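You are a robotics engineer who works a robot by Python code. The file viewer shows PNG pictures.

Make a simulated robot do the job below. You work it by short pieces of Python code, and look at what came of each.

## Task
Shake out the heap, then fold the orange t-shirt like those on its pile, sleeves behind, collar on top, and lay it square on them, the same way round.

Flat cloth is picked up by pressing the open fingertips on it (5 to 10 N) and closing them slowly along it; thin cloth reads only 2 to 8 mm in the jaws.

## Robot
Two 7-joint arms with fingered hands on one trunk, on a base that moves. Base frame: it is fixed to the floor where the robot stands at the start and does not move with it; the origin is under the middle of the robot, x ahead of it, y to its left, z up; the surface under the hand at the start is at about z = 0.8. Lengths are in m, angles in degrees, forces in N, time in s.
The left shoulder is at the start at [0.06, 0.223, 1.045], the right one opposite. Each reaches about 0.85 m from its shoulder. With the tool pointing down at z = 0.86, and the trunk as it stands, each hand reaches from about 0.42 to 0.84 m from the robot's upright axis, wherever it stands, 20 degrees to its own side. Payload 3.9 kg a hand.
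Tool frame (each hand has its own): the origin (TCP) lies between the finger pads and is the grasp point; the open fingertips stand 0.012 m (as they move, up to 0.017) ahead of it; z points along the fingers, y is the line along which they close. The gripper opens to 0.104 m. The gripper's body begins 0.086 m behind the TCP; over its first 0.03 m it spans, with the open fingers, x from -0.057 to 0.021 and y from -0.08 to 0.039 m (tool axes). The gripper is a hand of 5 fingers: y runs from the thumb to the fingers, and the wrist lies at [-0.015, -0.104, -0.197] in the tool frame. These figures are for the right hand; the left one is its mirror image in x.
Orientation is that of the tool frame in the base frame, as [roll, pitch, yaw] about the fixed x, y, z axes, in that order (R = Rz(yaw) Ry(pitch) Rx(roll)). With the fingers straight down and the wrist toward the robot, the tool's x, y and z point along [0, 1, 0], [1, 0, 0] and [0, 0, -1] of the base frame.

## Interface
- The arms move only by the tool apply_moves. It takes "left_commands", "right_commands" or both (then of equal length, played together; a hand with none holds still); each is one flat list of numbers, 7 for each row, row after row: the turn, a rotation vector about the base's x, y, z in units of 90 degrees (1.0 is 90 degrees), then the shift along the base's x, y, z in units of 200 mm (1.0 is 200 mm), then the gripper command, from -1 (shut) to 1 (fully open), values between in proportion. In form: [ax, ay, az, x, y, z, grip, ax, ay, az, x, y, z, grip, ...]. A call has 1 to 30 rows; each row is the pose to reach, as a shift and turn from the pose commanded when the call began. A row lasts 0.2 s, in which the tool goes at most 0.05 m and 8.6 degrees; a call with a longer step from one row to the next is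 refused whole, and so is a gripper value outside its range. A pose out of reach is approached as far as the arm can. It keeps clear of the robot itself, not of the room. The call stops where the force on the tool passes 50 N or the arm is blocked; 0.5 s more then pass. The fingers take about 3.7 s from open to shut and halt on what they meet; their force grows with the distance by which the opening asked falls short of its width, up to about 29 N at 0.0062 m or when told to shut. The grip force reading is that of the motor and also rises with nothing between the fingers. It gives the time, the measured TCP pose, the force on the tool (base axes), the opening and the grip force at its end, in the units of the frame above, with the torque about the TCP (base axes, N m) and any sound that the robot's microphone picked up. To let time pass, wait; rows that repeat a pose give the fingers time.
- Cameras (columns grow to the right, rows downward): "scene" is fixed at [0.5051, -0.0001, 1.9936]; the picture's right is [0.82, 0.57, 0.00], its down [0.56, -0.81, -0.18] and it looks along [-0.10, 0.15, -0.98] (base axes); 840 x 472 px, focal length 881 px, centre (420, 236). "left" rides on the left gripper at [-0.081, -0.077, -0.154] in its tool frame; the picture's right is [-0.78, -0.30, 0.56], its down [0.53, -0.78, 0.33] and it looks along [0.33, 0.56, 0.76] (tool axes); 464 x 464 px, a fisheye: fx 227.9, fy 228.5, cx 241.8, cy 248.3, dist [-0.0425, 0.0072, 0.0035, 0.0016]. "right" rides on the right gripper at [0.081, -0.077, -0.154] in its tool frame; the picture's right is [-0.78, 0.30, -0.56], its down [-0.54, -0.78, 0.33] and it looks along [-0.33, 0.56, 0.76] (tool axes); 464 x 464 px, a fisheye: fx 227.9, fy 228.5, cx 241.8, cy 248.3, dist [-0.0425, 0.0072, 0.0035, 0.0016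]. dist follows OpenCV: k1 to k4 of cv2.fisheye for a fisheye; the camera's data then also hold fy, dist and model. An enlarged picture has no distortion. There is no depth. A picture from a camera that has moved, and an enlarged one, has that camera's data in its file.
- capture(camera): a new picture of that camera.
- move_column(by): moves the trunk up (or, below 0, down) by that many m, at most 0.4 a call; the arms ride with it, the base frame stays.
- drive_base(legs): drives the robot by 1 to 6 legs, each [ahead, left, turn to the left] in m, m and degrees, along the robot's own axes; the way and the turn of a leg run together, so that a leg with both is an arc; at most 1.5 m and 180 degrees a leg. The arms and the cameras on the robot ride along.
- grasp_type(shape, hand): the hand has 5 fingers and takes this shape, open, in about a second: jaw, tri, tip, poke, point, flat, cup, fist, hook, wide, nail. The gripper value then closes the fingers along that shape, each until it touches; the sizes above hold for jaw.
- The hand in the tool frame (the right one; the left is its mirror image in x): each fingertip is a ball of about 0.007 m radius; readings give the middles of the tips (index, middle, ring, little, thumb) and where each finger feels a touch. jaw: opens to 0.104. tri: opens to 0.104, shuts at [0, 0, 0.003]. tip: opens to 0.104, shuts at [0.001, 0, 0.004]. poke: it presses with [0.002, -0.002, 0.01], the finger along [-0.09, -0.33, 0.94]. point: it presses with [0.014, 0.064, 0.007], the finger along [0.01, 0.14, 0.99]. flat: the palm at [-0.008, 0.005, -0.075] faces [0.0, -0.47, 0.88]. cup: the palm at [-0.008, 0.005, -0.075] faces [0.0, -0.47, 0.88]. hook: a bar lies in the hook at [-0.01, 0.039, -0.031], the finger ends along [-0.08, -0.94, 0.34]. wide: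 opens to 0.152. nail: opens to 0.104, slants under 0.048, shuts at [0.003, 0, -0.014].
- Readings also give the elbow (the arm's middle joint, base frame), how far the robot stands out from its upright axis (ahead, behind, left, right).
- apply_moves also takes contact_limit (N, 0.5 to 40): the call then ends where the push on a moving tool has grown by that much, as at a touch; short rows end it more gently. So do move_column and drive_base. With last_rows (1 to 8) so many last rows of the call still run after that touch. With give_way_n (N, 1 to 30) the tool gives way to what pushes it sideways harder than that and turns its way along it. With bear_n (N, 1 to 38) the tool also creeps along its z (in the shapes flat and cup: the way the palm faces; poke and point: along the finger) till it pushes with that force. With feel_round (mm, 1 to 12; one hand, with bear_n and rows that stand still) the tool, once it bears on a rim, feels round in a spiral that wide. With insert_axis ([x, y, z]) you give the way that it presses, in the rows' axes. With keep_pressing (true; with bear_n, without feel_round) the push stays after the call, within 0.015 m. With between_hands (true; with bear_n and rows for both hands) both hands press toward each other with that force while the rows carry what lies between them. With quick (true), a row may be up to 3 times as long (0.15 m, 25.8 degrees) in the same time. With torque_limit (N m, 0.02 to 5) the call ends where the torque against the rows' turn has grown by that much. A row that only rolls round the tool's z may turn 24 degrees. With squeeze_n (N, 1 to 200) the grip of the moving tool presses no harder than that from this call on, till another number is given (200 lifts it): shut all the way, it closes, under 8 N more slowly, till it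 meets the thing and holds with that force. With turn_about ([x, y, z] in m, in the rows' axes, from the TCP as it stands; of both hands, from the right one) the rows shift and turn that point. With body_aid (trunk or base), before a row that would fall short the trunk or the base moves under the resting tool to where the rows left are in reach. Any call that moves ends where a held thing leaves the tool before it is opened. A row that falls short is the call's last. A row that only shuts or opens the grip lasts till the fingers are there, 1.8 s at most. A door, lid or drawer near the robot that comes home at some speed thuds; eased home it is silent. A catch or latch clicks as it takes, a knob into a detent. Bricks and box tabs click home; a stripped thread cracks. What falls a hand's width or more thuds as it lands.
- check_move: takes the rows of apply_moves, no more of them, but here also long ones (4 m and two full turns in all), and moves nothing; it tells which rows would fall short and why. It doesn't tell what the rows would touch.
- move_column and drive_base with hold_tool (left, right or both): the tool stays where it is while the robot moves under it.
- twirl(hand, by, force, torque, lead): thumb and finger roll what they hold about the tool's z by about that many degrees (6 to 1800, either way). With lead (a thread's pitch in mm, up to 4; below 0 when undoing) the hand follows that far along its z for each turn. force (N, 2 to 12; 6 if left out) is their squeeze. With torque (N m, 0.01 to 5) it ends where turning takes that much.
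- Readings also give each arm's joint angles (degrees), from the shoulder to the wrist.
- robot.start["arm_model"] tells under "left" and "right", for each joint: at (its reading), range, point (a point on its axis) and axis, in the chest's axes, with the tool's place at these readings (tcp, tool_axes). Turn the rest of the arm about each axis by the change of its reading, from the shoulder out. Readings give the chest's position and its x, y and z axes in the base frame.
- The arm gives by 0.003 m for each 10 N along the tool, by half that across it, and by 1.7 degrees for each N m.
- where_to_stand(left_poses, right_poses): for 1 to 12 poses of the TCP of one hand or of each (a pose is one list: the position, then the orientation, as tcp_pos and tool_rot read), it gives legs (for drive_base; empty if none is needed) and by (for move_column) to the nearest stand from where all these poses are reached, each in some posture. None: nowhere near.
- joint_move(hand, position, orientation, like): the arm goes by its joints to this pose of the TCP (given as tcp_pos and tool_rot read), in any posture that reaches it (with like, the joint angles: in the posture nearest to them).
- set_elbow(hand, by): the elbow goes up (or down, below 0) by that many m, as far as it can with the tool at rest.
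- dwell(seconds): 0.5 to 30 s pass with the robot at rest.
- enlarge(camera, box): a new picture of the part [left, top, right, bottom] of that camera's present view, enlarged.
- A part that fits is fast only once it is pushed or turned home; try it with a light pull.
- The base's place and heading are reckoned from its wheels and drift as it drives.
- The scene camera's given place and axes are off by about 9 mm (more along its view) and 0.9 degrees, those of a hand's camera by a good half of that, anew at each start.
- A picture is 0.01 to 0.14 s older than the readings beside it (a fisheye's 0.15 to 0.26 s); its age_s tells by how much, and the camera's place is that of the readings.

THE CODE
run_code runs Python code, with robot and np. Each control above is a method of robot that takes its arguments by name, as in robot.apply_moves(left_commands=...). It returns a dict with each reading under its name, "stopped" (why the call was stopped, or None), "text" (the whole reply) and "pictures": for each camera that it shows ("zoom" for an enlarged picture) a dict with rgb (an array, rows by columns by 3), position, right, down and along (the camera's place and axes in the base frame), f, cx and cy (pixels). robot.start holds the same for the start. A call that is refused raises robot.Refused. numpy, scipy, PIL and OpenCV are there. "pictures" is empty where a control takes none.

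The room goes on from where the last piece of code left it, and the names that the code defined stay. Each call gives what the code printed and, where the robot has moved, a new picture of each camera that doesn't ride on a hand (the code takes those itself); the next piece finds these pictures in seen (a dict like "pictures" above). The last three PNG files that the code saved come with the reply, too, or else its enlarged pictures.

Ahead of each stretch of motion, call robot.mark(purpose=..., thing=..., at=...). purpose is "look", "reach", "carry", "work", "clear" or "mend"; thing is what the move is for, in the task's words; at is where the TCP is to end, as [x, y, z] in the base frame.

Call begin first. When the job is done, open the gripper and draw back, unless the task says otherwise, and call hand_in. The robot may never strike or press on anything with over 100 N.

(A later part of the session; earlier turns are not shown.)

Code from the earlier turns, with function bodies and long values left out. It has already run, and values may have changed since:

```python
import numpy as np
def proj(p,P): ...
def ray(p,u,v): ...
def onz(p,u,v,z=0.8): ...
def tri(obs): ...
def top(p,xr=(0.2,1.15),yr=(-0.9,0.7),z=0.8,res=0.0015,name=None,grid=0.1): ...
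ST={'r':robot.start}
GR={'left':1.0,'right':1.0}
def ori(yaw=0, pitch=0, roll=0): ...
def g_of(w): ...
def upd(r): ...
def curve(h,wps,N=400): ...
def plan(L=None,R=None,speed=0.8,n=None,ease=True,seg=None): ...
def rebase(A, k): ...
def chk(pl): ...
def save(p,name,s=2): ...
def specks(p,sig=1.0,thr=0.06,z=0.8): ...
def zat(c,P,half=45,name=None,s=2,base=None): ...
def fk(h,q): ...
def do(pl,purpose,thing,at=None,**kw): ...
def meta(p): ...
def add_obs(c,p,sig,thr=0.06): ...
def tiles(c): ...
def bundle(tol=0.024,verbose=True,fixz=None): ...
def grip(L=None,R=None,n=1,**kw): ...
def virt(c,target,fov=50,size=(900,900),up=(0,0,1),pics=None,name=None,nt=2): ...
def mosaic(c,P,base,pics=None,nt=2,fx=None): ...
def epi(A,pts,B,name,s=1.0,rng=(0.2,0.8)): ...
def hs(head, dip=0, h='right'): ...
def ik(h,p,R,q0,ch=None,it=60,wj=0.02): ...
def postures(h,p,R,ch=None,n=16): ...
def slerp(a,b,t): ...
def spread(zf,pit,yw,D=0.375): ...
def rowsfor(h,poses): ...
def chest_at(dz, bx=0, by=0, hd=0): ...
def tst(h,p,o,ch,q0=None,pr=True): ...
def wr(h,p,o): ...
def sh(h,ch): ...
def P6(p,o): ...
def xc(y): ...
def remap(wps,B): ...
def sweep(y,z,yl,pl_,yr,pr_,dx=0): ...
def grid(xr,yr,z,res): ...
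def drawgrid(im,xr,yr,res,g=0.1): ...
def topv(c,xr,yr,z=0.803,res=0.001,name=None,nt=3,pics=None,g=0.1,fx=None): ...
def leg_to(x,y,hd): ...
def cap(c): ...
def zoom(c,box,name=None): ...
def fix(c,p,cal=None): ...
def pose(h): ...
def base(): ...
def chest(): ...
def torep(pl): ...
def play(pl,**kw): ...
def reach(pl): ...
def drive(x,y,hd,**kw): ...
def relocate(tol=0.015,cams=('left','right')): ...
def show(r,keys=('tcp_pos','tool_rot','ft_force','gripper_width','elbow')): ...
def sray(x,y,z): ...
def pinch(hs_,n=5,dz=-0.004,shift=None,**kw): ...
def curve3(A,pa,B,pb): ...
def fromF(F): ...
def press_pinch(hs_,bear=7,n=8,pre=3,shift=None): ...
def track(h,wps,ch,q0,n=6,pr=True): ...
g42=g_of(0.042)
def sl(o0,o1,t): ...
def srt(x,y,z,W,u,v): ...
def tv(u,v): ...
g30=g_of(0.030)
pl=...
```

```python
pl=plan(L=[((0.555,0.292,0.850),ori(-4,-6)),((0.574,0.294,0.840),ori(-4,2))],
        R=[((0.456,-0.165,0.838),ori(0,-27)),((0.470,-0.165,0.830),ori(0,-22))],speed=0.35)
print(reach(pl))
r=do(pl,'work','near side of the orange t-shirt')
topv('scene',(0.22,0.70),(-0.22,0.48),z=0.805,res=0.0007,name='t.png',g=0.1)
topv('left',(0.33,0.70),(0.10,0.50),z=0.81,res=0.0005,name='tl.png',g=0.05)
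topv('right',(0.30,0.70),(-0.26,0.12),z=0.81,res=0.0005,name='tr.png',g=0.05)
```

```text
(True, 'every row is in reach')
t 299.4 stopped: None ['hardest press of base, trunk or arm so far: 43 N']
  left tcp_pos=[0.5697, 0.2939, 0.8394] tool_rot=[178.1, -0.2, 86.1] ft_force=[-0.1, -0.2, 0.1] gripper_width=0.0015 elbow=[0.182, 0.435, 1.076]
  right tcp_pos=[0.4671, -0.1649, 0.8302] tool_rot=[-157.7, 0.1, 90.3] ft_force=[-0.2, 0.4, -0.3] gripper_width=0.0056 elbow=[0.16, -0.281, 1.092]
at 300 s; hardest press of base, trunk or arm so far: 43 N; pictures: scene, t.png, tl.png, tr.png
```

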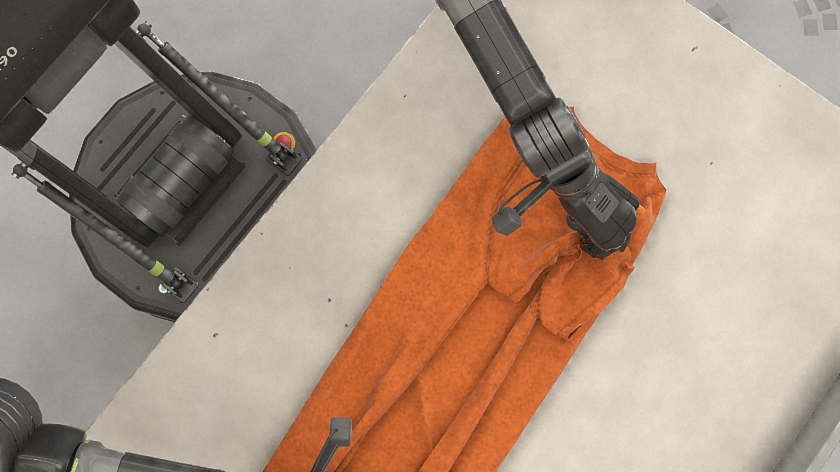

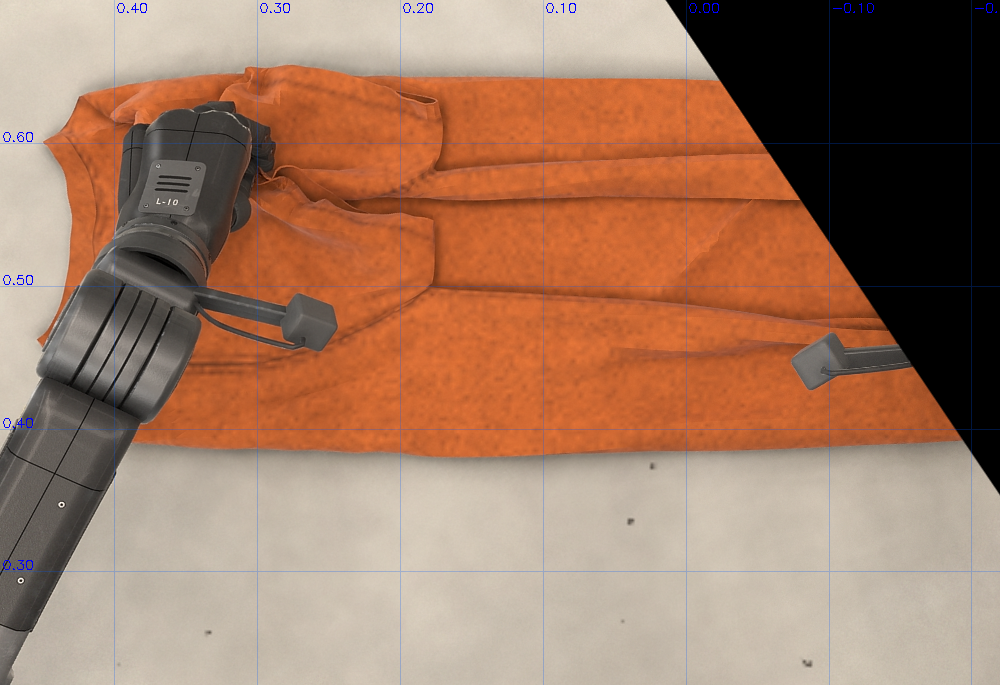

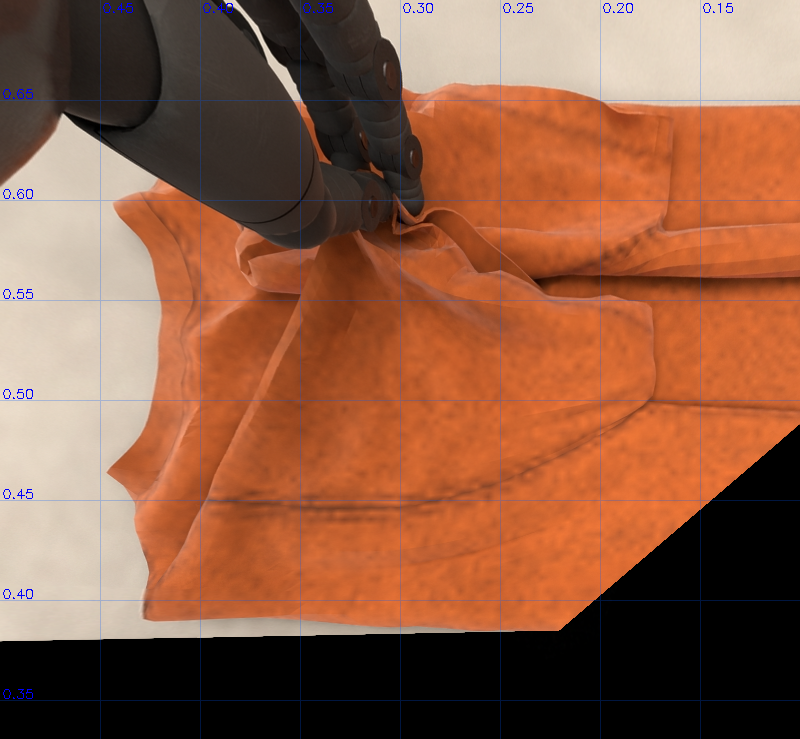

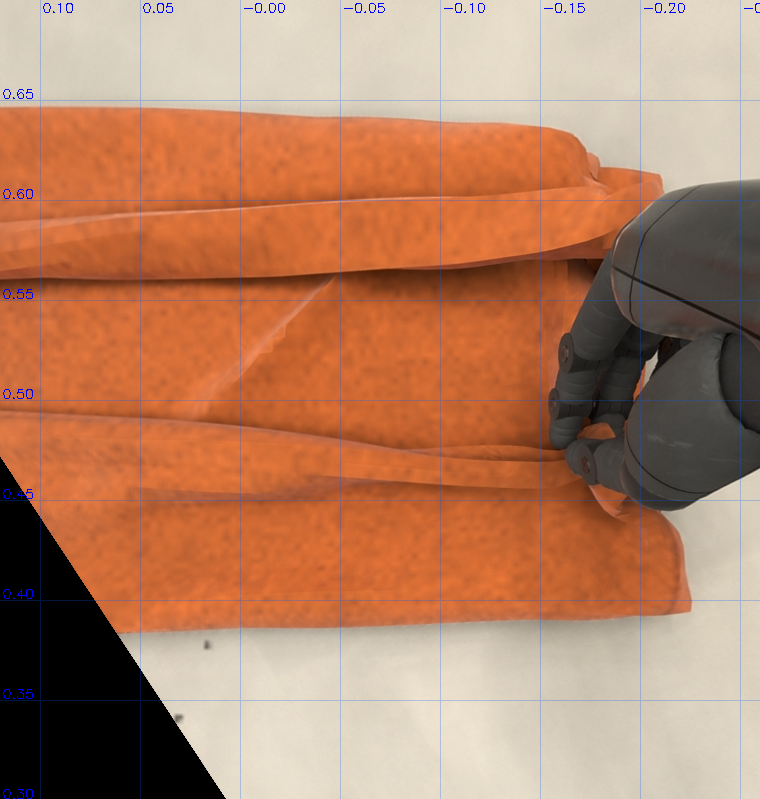

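```python
robot.mark(purpose='clear',thing='near side of the orange t-shirt',at=[0.57,0.32,0.95])
A={'left':np.array([[0,0,0,0.003/0.2,0,0.002/0.2,g_of(0.026)]]),'right':np.array([[0,0,0,0.004/0.2,0,0.005/0.2,g_of(0.026)]])}
r=play(A)
pl=plan(L=[((0.580,0.296,0.88),ori(-6,6),g_of(0.034)),((0.56,0.46,0.98),ori(-50,5),g_of(0.05))],
        R=[((0.478,-0.165,0.875),ori(3,-15),g_of(0.034)),((0.40,-0.08,0.98),ori(45,0),g42)],speed=0.85)
print(reach(pl))
r=do(pl,'clear','near side of the orange t-shirt')
topv('scene',(0.30,0.72),(-0.22,0.48),z=0.808,res=0.0007,name='t.png',g=0.1)
topv('right',(0.30,0.70),(-0.26,0.12),z=0.81,res=0.0005,name='tr.png',g=0.05)
qL=np.array(ST['r']['left_joint angles']); qR=np.array(ST['r']['right_joint angles'])
for B,dzc in [((0.0,0.12,-15),0.06),((0.0,0.16,-22),0.06)]:
    ch=chest_at(dzc,*B); print(B,dzc)
    track('left',[((0.6,0.4,0.95),ori(-50,0)),((0.615,0.40,0.815),ori(-85,0)),((0.615,0.09,1.11),ori(-80,0)),((0.615,-0.195,0.84),ori(-75,-10))],ch,qL)
    track('right',[((0.40,-0.0,0.95),ori(45,0)),((0.41,0.405,0.815),ori(80,0)),((0.41,0.09,1.11),ori(80,10)),((0.41,-0.195,0.84),ori(80,40))],ch,qR)
```

```text
t 300.4 stopped: None ['hardest press of base, trunk or arm so far: 43 N']
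  left tcp_pos=[0.5727, 0.294, 0.8413] tool_rot=[178.1, -0.2, 86.1] ft_force=[-0.1, 0.4, -0.2] gripper_width=0.0245 elbow=[0.184, 0.433, 1.078]
  right tcp_pos=[0.4712, -0.1654, 0.8352] tool_rot=[-157.7, 0.1, 90.3] ft_force=[0.0, -0.1, -0.3] gripper_width=0.0239 elbow=[0.163, -0.279, 1.095]
(True, 'every row is in reach')
t 303.9 stopped: None ['hardest press of base, trunk or arm so far: 43 N']
  left tcp_pos=[0.5556, 0.4591, 0.9805] tool_rot=[175.0, 0.3, 40.4] ft_force=[0.0, 0.4, 0.3] gripper_width=0.048 elbow=[0.195, 0.479, 1.167]
  right tcp_pos=[0.3971, -0.0803, 0.9798] tool_rot=[-180.0, 0.0, 135.1] ft_force=[0.0, -0.3, -0.5] gripper_width=0.0415 elbow=[0.111, -0.365, 1.119]
(0.0, 0.12, -15) 0.06
  left [0.62 0.4  0.82] OK  [ 59.  58. -44.  63. 103. -83. -76.] 0.0 0.0 el [0.32 0.54 1.01] d 0.559
  left [0.62 0.09 1.11] OK  [104.  27. -61.  61.  98. -89. -27.] 0.0 0.0 el [0.42 0.38 1.15] d 0.563
  left [ 0.62 -0.2   0.84] BAD [ 89. -22. -76.   3.  88. -61. -37.] 0.062 3.4 el [0.35 0.11 1.07] d 0.682
  right [0.41 0.4  0.82] BAD [ 78. -22. -88.  53.  77. -54. -12.] 0.128 10.6 el [ 0.29 -0.04  1.01] d 0.594
  right [0.41 0.09 1.11] BAD [100.  18. -60.  95. 108. -75. -14.] 0.0 0.0 el [ 0.27 -0.27  1.13] d 0.457
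  right [ 0.41 -0.2   0.84] BAD [ 44.  42. -31.  73. 127. -86. -86.] 0.0 0.0 el [ 0.09 -0.36  0.92] d 0.531
(0.0, 0.16, -22) 0.06
  left [0.62 0.4  0.82] OK  [ 48.  68. -37.  74. 107. -76. -70.] 0.0 0.0 el [0.33 0.59 1.02] d 0.529
  left [0.62 0.09 1.11] OK  [102.  32. -58.  67.  94. -89. -21.] 0.0 0.0 el [0.45 0.39 1.14] d 0.549
  left [ 0.62 -0.2   0.84] BAD [ 90. -21. -74.   3.  86. -60. -33.] 0.053 0.7 el [0.35 0.11 1.07] d 0.682
  right [0.41 0.4  0.82] BAD [ 77. -22. -88.  57.  78. -55. -16.] 0.127 10.7 el [ 0.27 -0.04  1.  ] d 0.586
  right [0.41 0.09 1.11] BAD [ 99.  14. -60.  89. 111. -78. -23.] 0.0 0.0 el [ 0.23 -0.24  1.13] d 0.479
  right [ 0.41 -0.2   0.84] BAD [ 57.  33. -38.  55. 125. -95. -91.] 0.0 0.0 el [ 0.1  -0.31  0.94] d 0.577
at 304 s; hardest press of base, trunk or arm so far: 43 N; pictures: scene, t.png, tr.png
```

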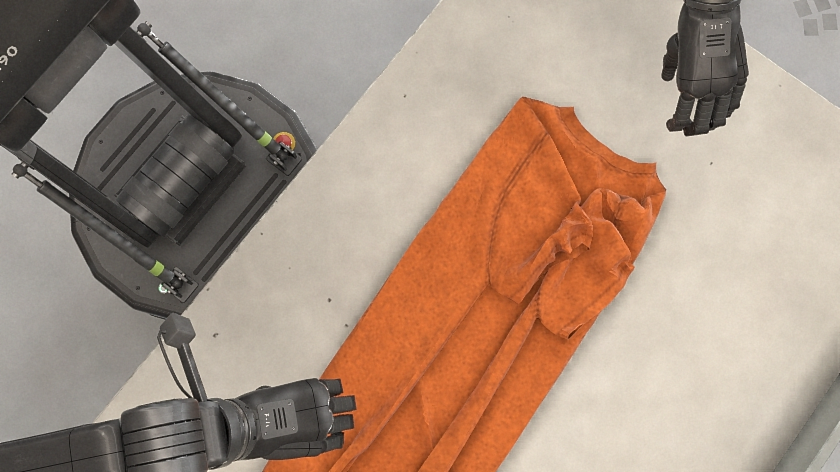

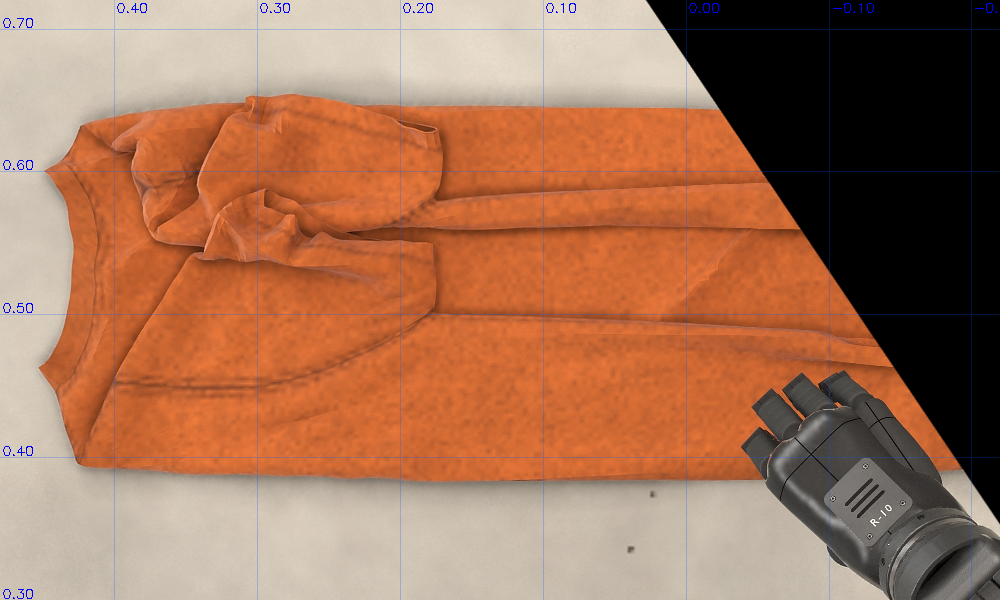

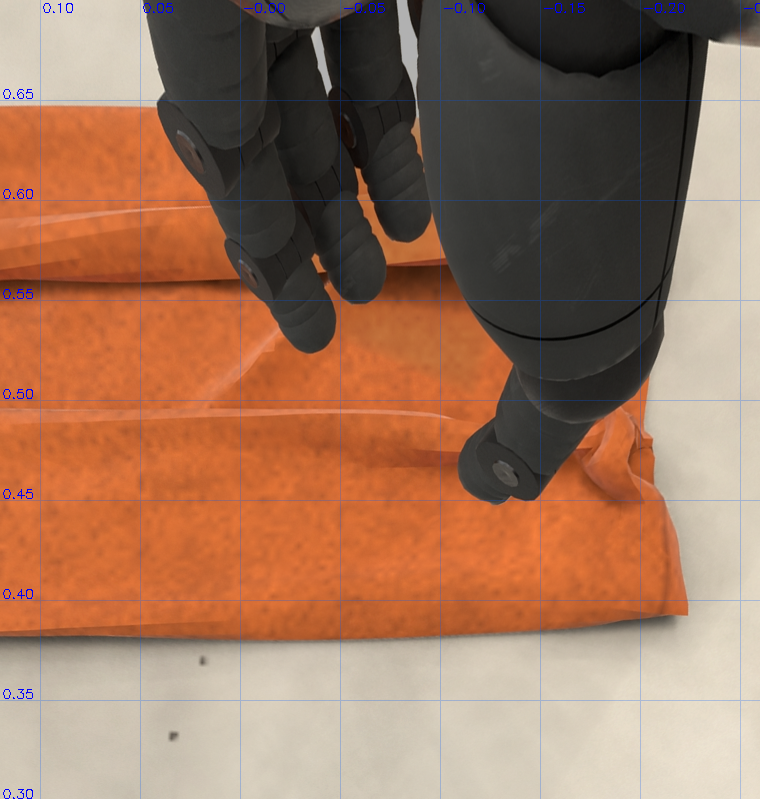

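```python
qL=np.array(ST['r']['left_joint angles']); qR=np.array(ST['r']['right_joint angles'])
LW=[((0.6,0.42,0.95),ori(-50,0)),((0.615,0.40,0.815),ori(-85,0)),((0.615,0.25,0.96),ori(-82,10)),((0.615,0.09,1.11),ori(-78,15)),((0.615,-0.05,0.98),ori(-80,0)),((0.615,-0.195,0.84),ori(-80,-15))]
RW=[((0.40,0.2,0.95),ori(45,0)),((0.41,0.405,0.815),ori(80,0)),((0.41,0.25,0.96),ori(80,0)),((0.41,0.09,1.11),ori(80,5)),((0.41,-0.05,0.98),ori(80,20)),((0.41,-0.195,0.84),ori(80,35))]
for B,dzc in [((0.0,0.27,-3.5),0.184),((0.0,0.27,-3.5),0.12),((0.0,0.30,-12),0.184)]:
    ch=chest_at(dzc,*B); print('stand1',B,dzc)
    q1=track('left',LW[:4],ch,qL); q2=track('right',RW[:4],ch,qR)
for B,dzc in [((-0.015,-0.12,-18),0.184),((-0.015,-0.10,-18),0.12),((-0.015,-0.06,-28),0.12)]:
    ch=chest_at(dzc,*B); print('stand2',B,dzc)
    track('left',[LW[3]]+LW[3:],ch,q1); track('right',[RW[3]]+RW[3:],ch,q2)
```

```text
stand1 (0.0, 0.27, -3.5) 0.184
  left [0.62 0.4  0.82] OK  [ 68.   7. -52.   7.  92. -71. -96.] 0.002 0.4 el [0.33 0.5  1.12] d 0.634
  left [0.62 0.25 0.96] OK  [ 69.  10. -52.  43.  90. -69. -61.] 0.0 0.0 el [0.33 0.51 1.12] d 0.601
  left [0.62 0.09 1.11] OK  [ 87. -11. -54.  25.  93. -64. -49.] 0.0 0.0 el [0.34 0.4  1.23] d 0.624
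  right [0.41 0.4  0.82] OK  [ 55.   3. -80.  74.  65. -51. -19.] 0.0 0.0 el [0.27 0.03 1.04] d 0.529
  right [0.41 0.25 0.96] OK  [ 64.  29. -70. 103.  79. -65. -18.] 0.0 0.0 el [ 0.26 -0.11  1.11] d 0.426
  right [0.41 0.09 1.11] OK  [ 74.  52. -56. 105. 108. -77. -33.] 0.0 0.0 el [ 0.19 -0.22  1.18] d 0.416
stand1 (0.0, 0.27, -3.5) 0.12
  left [0.62 0.4  0.82] OK  [ 67.  23. -56.  44.  92. -74. -73.] 0.0 0.0 el [0.33 0.58 1.04] d 0.599
  left [0.62 0.25 0.96] OK  [ 76.  15. -55.  55.  93. -71. -50.] 0.0 0.0 el [0.35 0.54 1.08] d 0.578
  left [0.62 0.09 1.11] OK  [ 95.  -8. -56.  32.  94. -67. -41.] 0.0 0.0 el [0.36 0.41 1.19] d 0.617
  right [0.41 0.4  0.82] OK  [ 63.   5. -79.  85.  64. -57.  -9.] 0.0 0.0 el [0.3  0.02 1.  ] d 0.492
  right [0.41 0.25 0.96] OK  [ 74.  30. -68. 108.  84. -70. -11.] 0.0 0.0 el [ 0.28 -0.12  1.08] d 0.404
  right [0.41 0.09 1.11] OK  [ 86.  52. -55. 105. 113. -82. -27.] 0.0 0.0 el [ 0.21 -0.22  1.15] d 0.416
stand1 (0.0, 0.3, -12) 0.184
  left [0.62 0.4  0.82] OK  [ 57.  26. -53.  41.  92. -67. -76.] 0.0 0.0 el [0.34 0.59 1.08] d 0.604
  left [0.62 0.25 0.96] OK  [ 65.  21. -52.  56.  89. -65. -51.] 0.0 0.0 el [0.36 0.55 1.11] d 0.574
  left [0.62 0.09 1.11] OK  [ 83.   1. -54.  41.  86. -62. -37.] 0.0 0.0 el [0.38 0.44 1.2 ] d 0.605
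  right [0.41 0.4  0.82] OK  [ 55.  -2. -81.  70.  69. -53. -28.] 0.0 0.0 el [0.23 0.05 1.04] d 0.541
  right [0.41 0.25 0.96] OK  [ 66.  23. -71.  96.  84. -67. -27.] 0.0 0.0 el [ 0.22 -0.09  1.11] d 0.452
  right [0.41 0.09 1.11] OK  [ 77.  43. -58.  95. 109. -81. -41.] 0.0 0.0 el [ 0.16 -0.18  1.18] d 0.455
stand2 (-0.015, -0.12, -18) 0.184
  left [0.62 0.09 1.11] OK  [ 67.  58. -39.  64. 110. -84. -58.] 0.0 0.0 el [0.32 0.29 1.18] d 0.555
  left [ 0.62 -0.05  0.98] OK  [ 66.  42. -54.  66.  92. -73. -47.] 0.0 0.0 el [0.35 0.21 1.14] d 0.549
  left [ 0.62 -0.2   0.84] OK  [ 70.   5. -66.  22.  80. -64. -53.] 0.0 0.0 el [0.36 0.   1.13] d 0.626
  right [0.41 0.09 1.11] BAD [ 96. -22. -83.  59. 104. -57. -19.] 0.004 0.3 el [ 0.25 -0.29  1.26] d 0.568
  right [ 0.41 -0.05  0.98] BAD [ 69.   8. -80.  84.  98. -44. -36.] 0.0 0.0 el [ 0.21 -0.46  1.12] d 0.494
  right [ 0.41 -0.2   0.84] BAD [ 40.  17. -54.  66. 113. -61. -88.] 0.0 0.0 el [ 0.1  -0.48  0.99] d 0.55
stand2 (-0.015, -0.1, -18) 0.12
  left [0.62 0.09 1.11] OK  [ 79.  59. -43.  68. 111. -87. -50.] 0.0 0.0 el [0.34 0.31 1.14] d 0.545
  left [ 0.62 -0.05  0.98] OK  [ 77.  44. -59.  73.  95. -75. -39.] 0.0 0.0 el [0.38 0.23 1.11] d 0.532
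  left [ 0.62 -0.2   0.84] OK  [ 77.  13. -72.  42.  82. -69. -38.] 0.0 0.0 el [0.4  0.06 1.08] d 0.603
  right [0.41 0.09 1.11] OK  [106. -19. -79.  63. 108. -61. -16.] 0.0 0.0 el [ 0.26 -0.29  1.24] d 0.559
  right [ 0.41 -0.05  0.98] OK  [ 79.  12. -78.  92.  99. -46. -28.] 0.0 0.0 el [ 0.23 -0.46  1.09] d 0.466
  right [ 0.41 -0.2   0.84] OK  [ 46.  25. -55.  81. 114. -58. -77.] 0.0 0.0 el [ 0.11 -0.5   0.95] d 0.506
stand2 (-0.015, -0.06, -28) 0.12
  left [0.62 0.09 1.11] OK  [ 65.  73. -31.  80. 113. -82. -43.] 0.0 0.0 el [0.35 0.35 1.13] d 0.508
  left [ 0.62 -0.05  0.98] OK  [ 69.  54. -49.  82.  91. -75. -31.] 0.0 0.0 el [0.4  0.26 1.09] d 0.501
  left [ 0.62 -0.2   0.84] OK  [ 73.  24. -67.  53.  76. -70. -29.] 0.0 0.0 el [0.43 0.09 1.07] d 0.582
  right [0.41 0.09 1.11] BAD [109. -22. -81.  60. 118. -61. -26.] 0.018 1.7 el [ 0.22 -0.28  1.25] d 0.567
  right [ 0.41 -0.05  0.98] BAD [ 78.   5. -77.  84. 106. -53. -41.] 0.0 0.0 el [ 0.18 -0.43  1.08] d 0.495
  right [ 0.41 -0.2   0.84] BAD [ 51.  14. -55.  67. 114. -70. -83.] 0.0 0.0 el [ 0.09 -0.44  0.96] d 0.548
at 304 s; hardest press of base, trunk or arm so far: 43 N; pictures: none, as the robot has not moved
```

```python
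robot.mark(purpose='reach',thing='shoulders of the orange t-shirt',at=[0.615,0.40,0.87])
r=drive(0.002,0.265,-12)
r=upd(robot.move_column(by=-0.06)); show(r)
relocate()
g50=g_of(0.05); g38=g_of(0.038)
pl=plan(L=[((0.64,0.46,0.92),ori(-76,2),g50),((0.612,0.402,0.875),ori(-86,0),g50)],
        R=[((0.43,0.28,0.93),ori(68,0),g38),((0.412,0.405,0.875),ori(82,0),g38)],speed=0.9)
print(reach(pl))
r=do(pl,'reach','shoulders of the orange t-shirt')
topv('left',(0.52,0.68),(0.30,0.48),z=0.81,res=0.00025,name='tl.png',g=0.05)
topv('right',(0.36,0.52),(0.30,0.48),z=0.81,res=0.00025,name='tr.png',g=0.05)
```

```text
t 306.2 stopped: None ['hardest press of base, trunk or arm so far: 43 N']
  left tcp_pos=[0.7012, 0.5415, 0.9805] tool_rot=[175.1, 0.1, 32.1] ft_force=[-0.3, 0.3, 0.1] gripper_width=0.048 elbow=[0.347, 0.614, 1.1659]
  right tcp_pos=[0.4664, 0.0296, 0.98] tool_rot=[180.0, 0.1, 126.8] ft_force=[0.2, -0.2, -0.2] gripper_width=0.0415 elbow=[0.142, -0.211, 1.12]
[0.0002, 0.264, -11.6]
t 307.5 stopped: None ['hardest press of base, trunk or arm so far: 43 N']
  left tcp_pos=[0.7008, 0.5416, 0.9219] tool_rot=[175.1, 0.0, 32.2] ft_force=[0.0, 0.1, 0.4] gripper_width=0.048 elbow=[0.351, 0.601, 1.071]
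  right tcp_pos=[0.4665, 0.0294, 0.921] tool_rot=[179.9, 0.1, 126.8] ft_force=[0.1, 0.2, -0.4] gripper_width=0.0415 elbow=[0.146, -0.197, 1.021]
matched 14 of 14 spread [0.43 0.99] shift mm [-0.4  1.5] deg -0.06 rms mm 1.43
(True, 'every row is in reach')
t 310.9 stopped: None ['hardest press of base, trunk or arm so far: 43 N']
  left tcp_pos=[0.6085, 0.4007, 0.8735] tool_rot=[179.6, 0.1, 4.4] ft_force=[0.0, 0.4, 0.1] gripper_width=0.048 elbow=[0.327, 0.572, 0.999]
  right tcp_pos=[0.4075, 0.4034, 0.8738] tool_rot=[-179.9, 0.0, 172.0] ft_force=[0.1, 0.1, -0.3] gripper_width=0.0381 elbow=[0.268, 0.031, 1.025]
at 311 s; hardest press of base, trunk or arm so far: 43 N; pictures: scene, tl.png, tr.png
```

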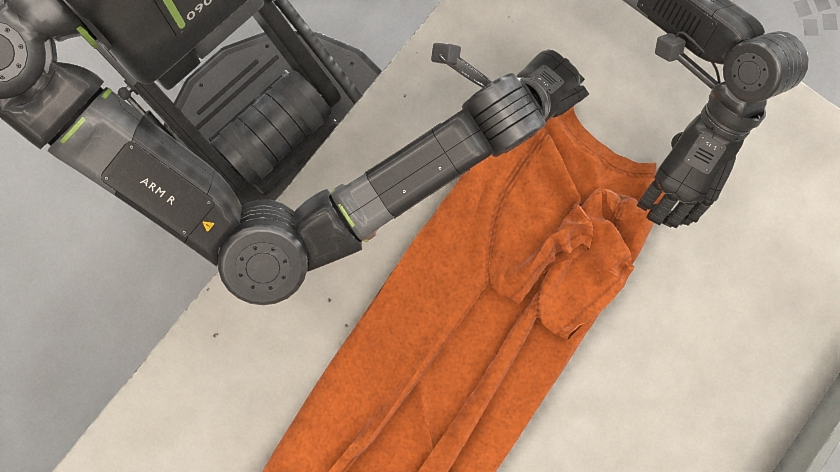

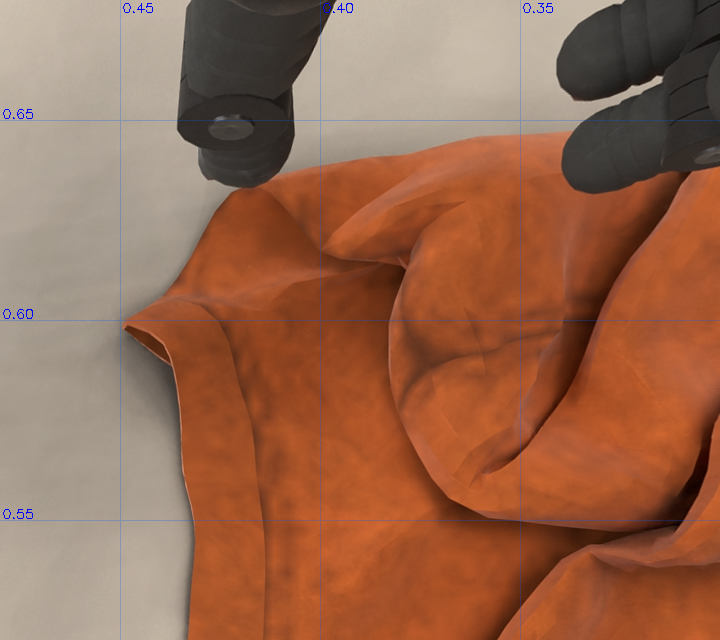

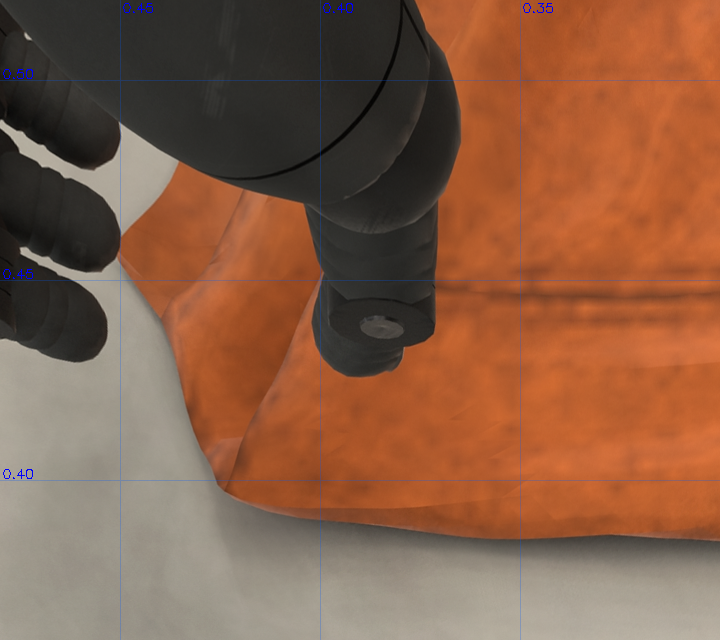

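```python
pl=plan(L=[((0.614,0.398,0.822),ori(-86,0),g50)],R=[((0.414,0.404,0.819),ori(82,0),g38)],speed=0.5)
r=do(pl,'reach','shoulders of the orange t-shirt')
r=press_pinch(['left','right'],bear=6,n=9,shift={'left':(0.0,-0.018,0),'right':(0,-0.014,0)})
V=virt('left',pose('left')[0],fov=60,name='vl.png',size=(800,700))
V=virt('right',pose('right')[0],fov=60,name='vr.png',size=(800,700))
```

```text
t 312.2 stopped: None ['hardest press of base, trunk or arm so far: 43 N']
  left tcp_pos=[0.6101, 0.3972, 0.8223] tool_rot=[-179.8, 0.0, 3.9] ft_force=[0.0, 0.0, 0.8] gripper_width=0.0484 elbow=[0.321, 0.562, 0.986]
  right tcp_pos=[0.4103, 0.4017, 0.819] tool_rot=[-179.8, 0.0, 172.5] ft_force=[0.0, -0.2, -0.4] gripper_width=0.0381 elbow=[0.273, 0.026, 1.036]
t 315.3 stopped: None ['hardest press of base, trunk or arm so far: 43 N']
  left tcp_pos=[0.6107, 0.3787, 0.8137] tool_rot=[-179.9, -0.2, 4.0] ft_force=[0.8, 0.9, 5.9] gripper_width=0.0074 elbow=[0.323, 0.551, 0.984]
  right tcp_pos=[0.4097, 0.3896, 0.8134] tool_rot=[179.6, 0.0, 172.5] ft_force=[-0.8, 1.1, 7.4] gripper_width=0.0077 elbow=[0.269, 0.014, 1.03]
left 29.1 None [[-0.0076, 0.0095, 0.0031], [0.011, 0.0071, 0.0014], [0.0281, 0.0088, -0.0005], [0.0424, 0.0101, -0.0126], [-0.0003, 0.0063, -0.0044]]
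right 29.6 None [[0.0058, 0.0141, 0.0044], [-0.0103, 0.0111, 0.0027], [-0.0281, 0.0069, 0.0005], [-0.042, 0.0076, -0.0125], [0.0021, -0.0021, -0.001]]
at 316 s; hardest press of base, trunk or arm so far: 43 N; pictures: scene, vl.png, vr.png
```

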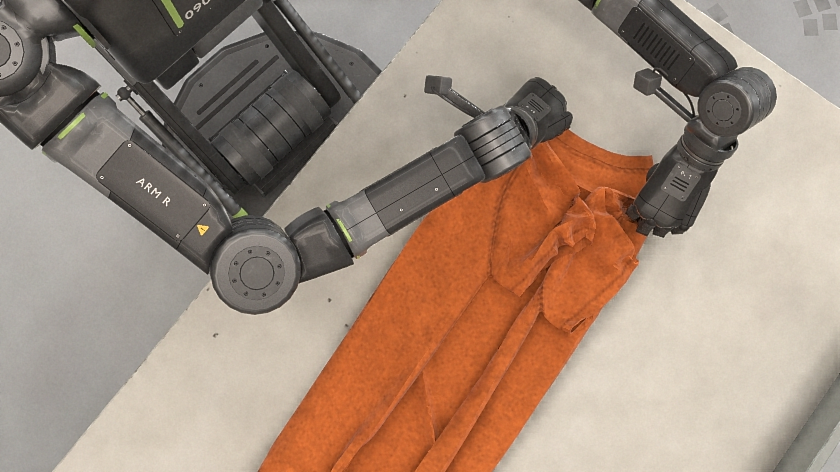

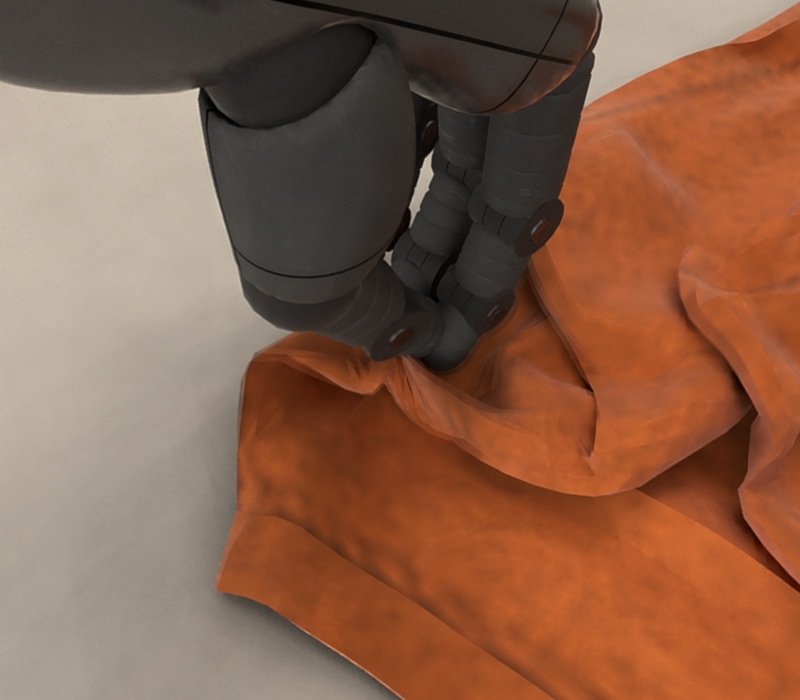

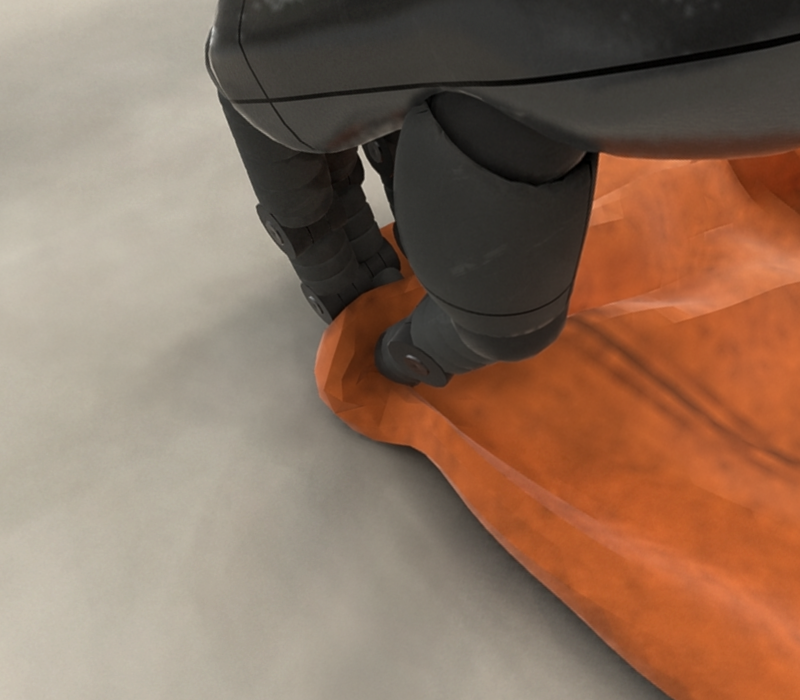

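```python
pl=plan(L=[((0.614,0.362,0.855),ori(-85,2))],R=[((0.414,0.368,0.855),ori(82,0))],speed=0.4)
r=do(pl,'work','shoulders of the orange t-shirt')
V=virt('left',pose('left')[0]+[0,0,-0.015],fov=60,name='vl.png',size=(800,700))
V=virt('right',pose('right')[0]+[0,0,-0.015],fov=60,name='vr.png',size=(800,700))
```

```text
t 318.7 stopped: stopped in row 4 (left hand): the held thing left the tool; the commanded pose is now the measured one ['hardest press of base, trunk or arm so far: 43 N']
  left tcp_pos=[0.6094, 0.362, 0.8498] tool_rot=[178.5, 0.2, 5.1] ft_force=[-0.3, 0.0, -0.1] gripper_width=0.0 elbow=[0.326, 0.55, 0.988]
  right tcp_pos=[0.4102, 0.3648, 0.8503] tool_rot=[-179.7, -0.3, 172.4] ft_force=[0.2, -0.4, -0.2] gripper_width=0.0071 elbow=[0.274, -0.012, 1.047]
at 319 s; hardest press of base, trunk or arm so far: 43 N; pictures: scene, vl.png, vr.png
```

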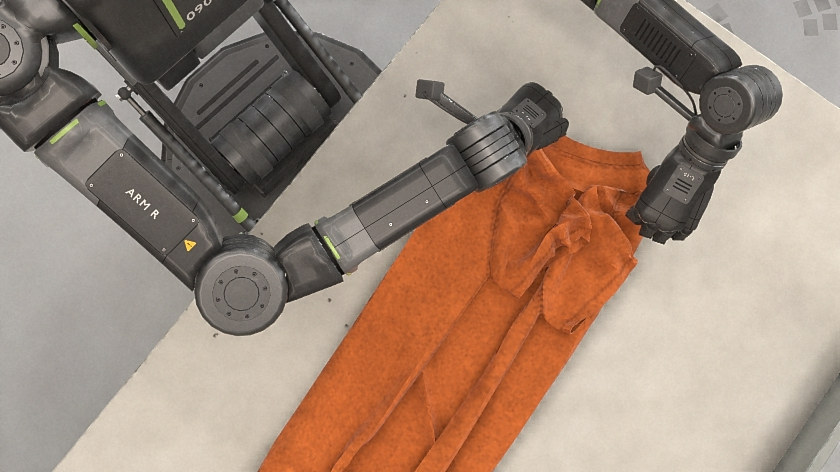

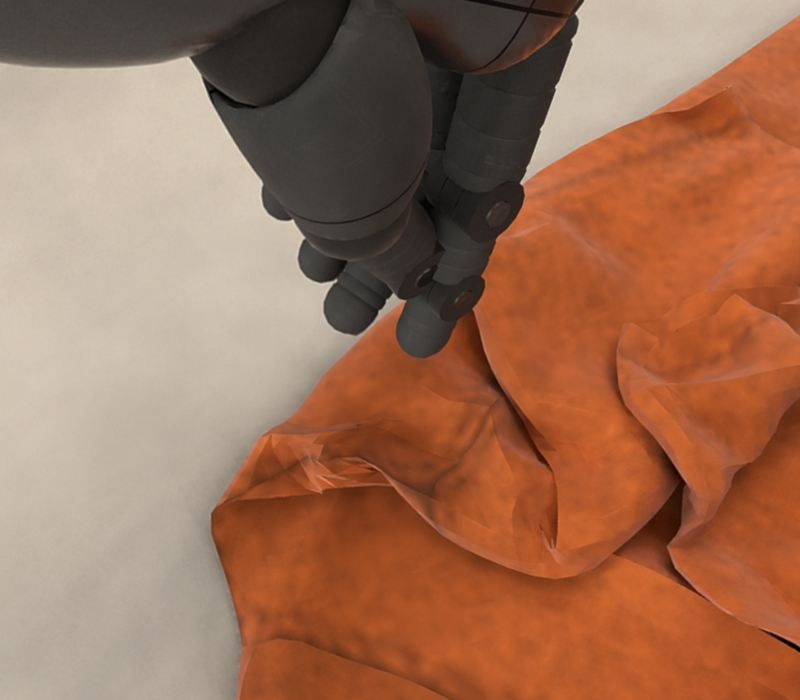

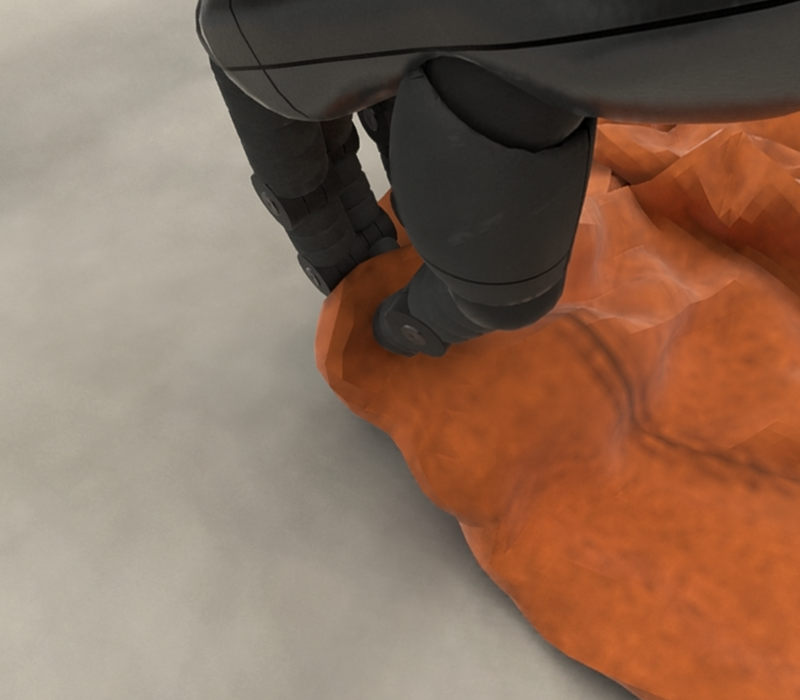

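```python
robot.mark(purpose='mend',thing='shoulder of the orange t-shirt',at=[0.615,0.388,0.86])
GR['left']=-1
pl=plan(L=[((0.615,0.388,0.858),ori(-86,7),g50)],n=6)
r=play(pl)
r=grip(L=g50)
print(np.round(pose('left')[0]+pose('left')[1].apply(r['left_fingertips']),3))
topv('left',(0.52,0.68),(0.30,0.48),z=0.81,res=0.00025,name='tl.png',g=0.05)
V=virt('left',(0.61,0.39,0.81),fov=50,name='vl.png',size=(800,700))
```

```text
t 321.2 stopped: None ['hardest press of base, trunk or arm so far: 43 N']
  left tcp_pos=[0.6106, 0.3868, 0.8579] tool_rot=[173.2, 0.0, 4.3] ft_force=[-0.1, 0.0, 0.2] gripper_width=0.045 elbow=[0.321, 0.566, 0.987]
  right tcp_pos=[0.4105, 0.3649, 0.8501] tool_rot=[-179.7, -0.4, 172.4] ft_force=[0.1, -0.3, -0.5] gripper_width=0.0071 elbow=[0.274, -0.011, 1.047]
t 321.5 stopped: None ['hardest press of base, trunk or arm so far: 43 N']
  left tcp_pos=[0.6107, 0.387, 0.8579] tool_rot=[173.2, 0.0, 4.4] ft_force=[0.1, 0.0, 0.0] gripper_width=0.0496 elbow=[0.321, 0.566, 0.987]
  right tcp_pos=[0.4107, 0.3649, 0.85] tool_rot=[-179.7, -0.4, 172.4] ft_force=[0.2, -0.3, -0.4] gripper_width=0.0071 elbow=[0.274, -0.011, 1.047]
[[0.61  0.356 0.857]
 [0.628 0.356 0.858]
 [0.645 0.358 0.862]
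 [0.659 0.36  0.874]
 [0.613 0.421 0.851]]
at 322 s; hardest press of base, trunk or arm so far: 43 N; pictures: scene, tl.png, vl.png
```

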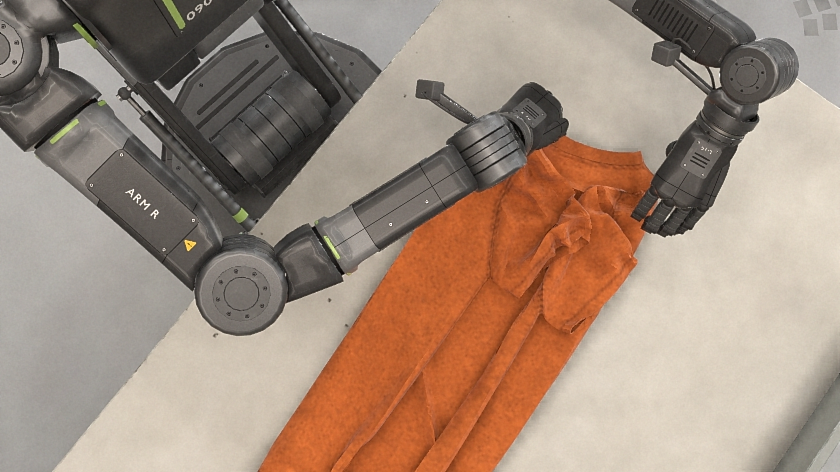

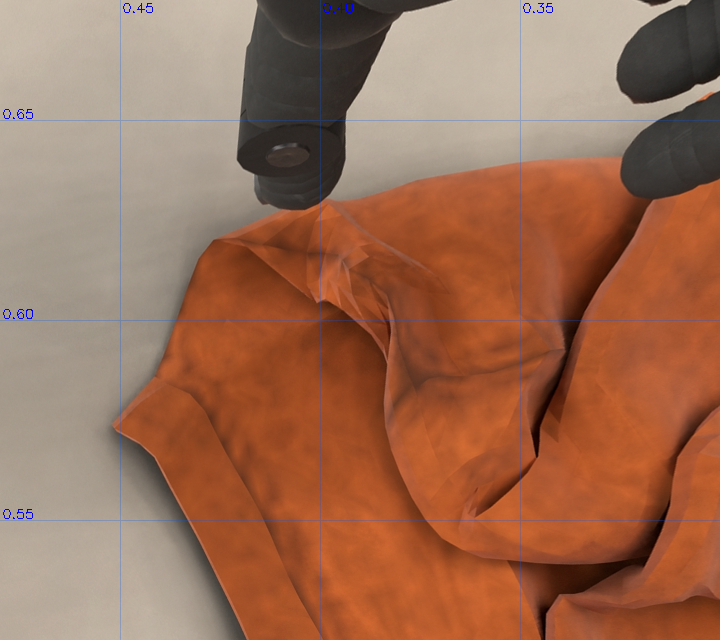

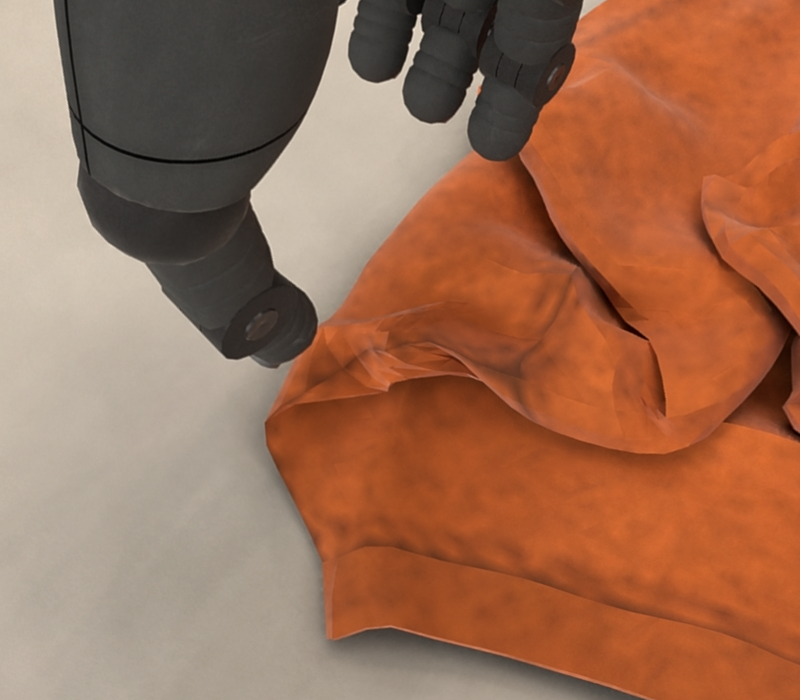

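```python
pl=plan(L=[((0.605,0.389,0.821),ori(-86,5),g50)],speed=0.4)
r=do(pl,'mend','shoulder of the orange t-shirt')
r=press_pinch(['left'],bear=7,n=10,shift={'left':(0.0,-0.012,0)})
V=virt('left',pose('left')[0],fov=50,name='vl.png',size=(800,700))
```

```text
t 322.3 stopped: None ['hardest press of base, trunk or arm so far: 43 N']
  left tcp_pos=[0.601, 0.3878, 0.8207] tool_rot=[174.8, 0.0, 4.0] ft_force=[-0.1, 0.0, 0.5] gripper_width=0.0496 elbow=[0.31, 0.566, 0.973]
  right tcp_pos=[0.4106, 0.3649, 0.85] tool_rot=[-179.7, -0.4, 172.4] ft_force=[0.1, -0.2, -0.3] gripper_width=0.0071 elbow=[0.274, -0.011, 1.047]
t 325.6 stopped: None ['hardest press of base, trunk or arm so far: 43 N']
  left tcp_pos=[0.6011, 0.3746, 0.8134] tool_rot=[174.6, -0.3, 4.0] ft_force=[-0.8, 1.5, 7.5] gripper_width=0.0105 elbow=[0.31, 0.558, 0.97]
  right tcp_pos=[0.4102, 0.3648, 0.8502] tool_rot=[-179.7, -0.3, 172.4] ft_force=[0.3, -0.1, -0.4] gripper_width=0.0071 elbow=[0.274, -0.011, 1.047]
left 29.1 None [[-0.0031, 0.013, 0.0032], [0.0112, 0.0114, 0.0026], [0.0274, 0.0083, 0.0001], [0.0426, 0.0109, -0.0121], [-0.0006, -0.0041, -0.0006]]
at 326 s; hardest press of base, trunk or arm so far: 43 N; pictures: scene, vl.png
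```

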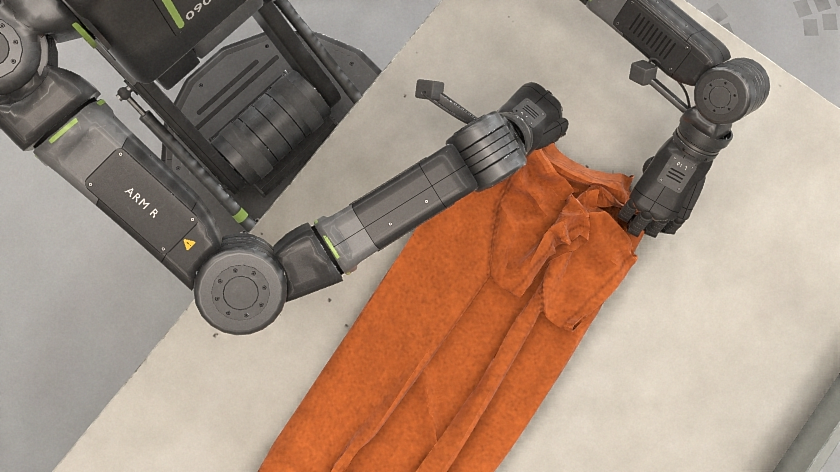

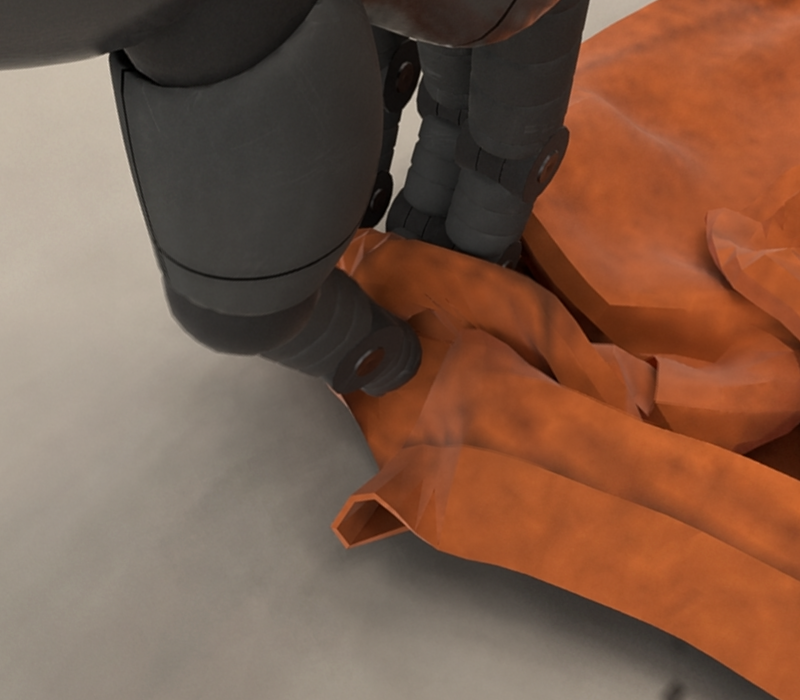

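```python
pl=plan(L=[((0.608,0.335,0.865),ori(-85,5)),((0.611,0.22,0.982),ori(-83,8)),((0.612,0.095,1.107),ori(-80,10))],
        R=[((0.414,0.335,0.880),ori(82,0)),((0.413,0.22,0.997),ori(82,2)),((0.413,0.095,1.122),ori(82,5))],speed=0.7)
print(reach(pl))
r=do(pl,'work','collar half of the orange t-shirt')
V=virt('left',(0.52,0.09,0.98),fov=100,name='vl.png',size=(900,900),up=(0,-1,0))
V=virt('right',(0.50,0.08,0.95),fov=100,name='vr.png',size=(900,900),up=(1,0,0))
```

```text
(True, 'every row is in reach')
t 330.5 stopped: None ['hardest press of base, trunk or arm so far: 43 N']
  left tcp_pos=[0.6093, 0.0936, 1.1024] tool_rot=[170.5, 0.1, 10.1] ft_force=[-0.2, 0.0, -0.3] gripper_width=0.0006 elbow=[0.38, 0.39, 1.142]
  right tcp_pos=[0.4103, 0.0935, 1.1219] tool_rot=[175.3, 0.0, 172.3] ft_force=[0.3, -0.1, -0.5] gripper_width=0.0071 elbow=[0.203, -0.196, 1.164]
at 332 s; hardest press of base, trunk or arm so far: 43 N; pictures: scene, vl.png, vr.png
```

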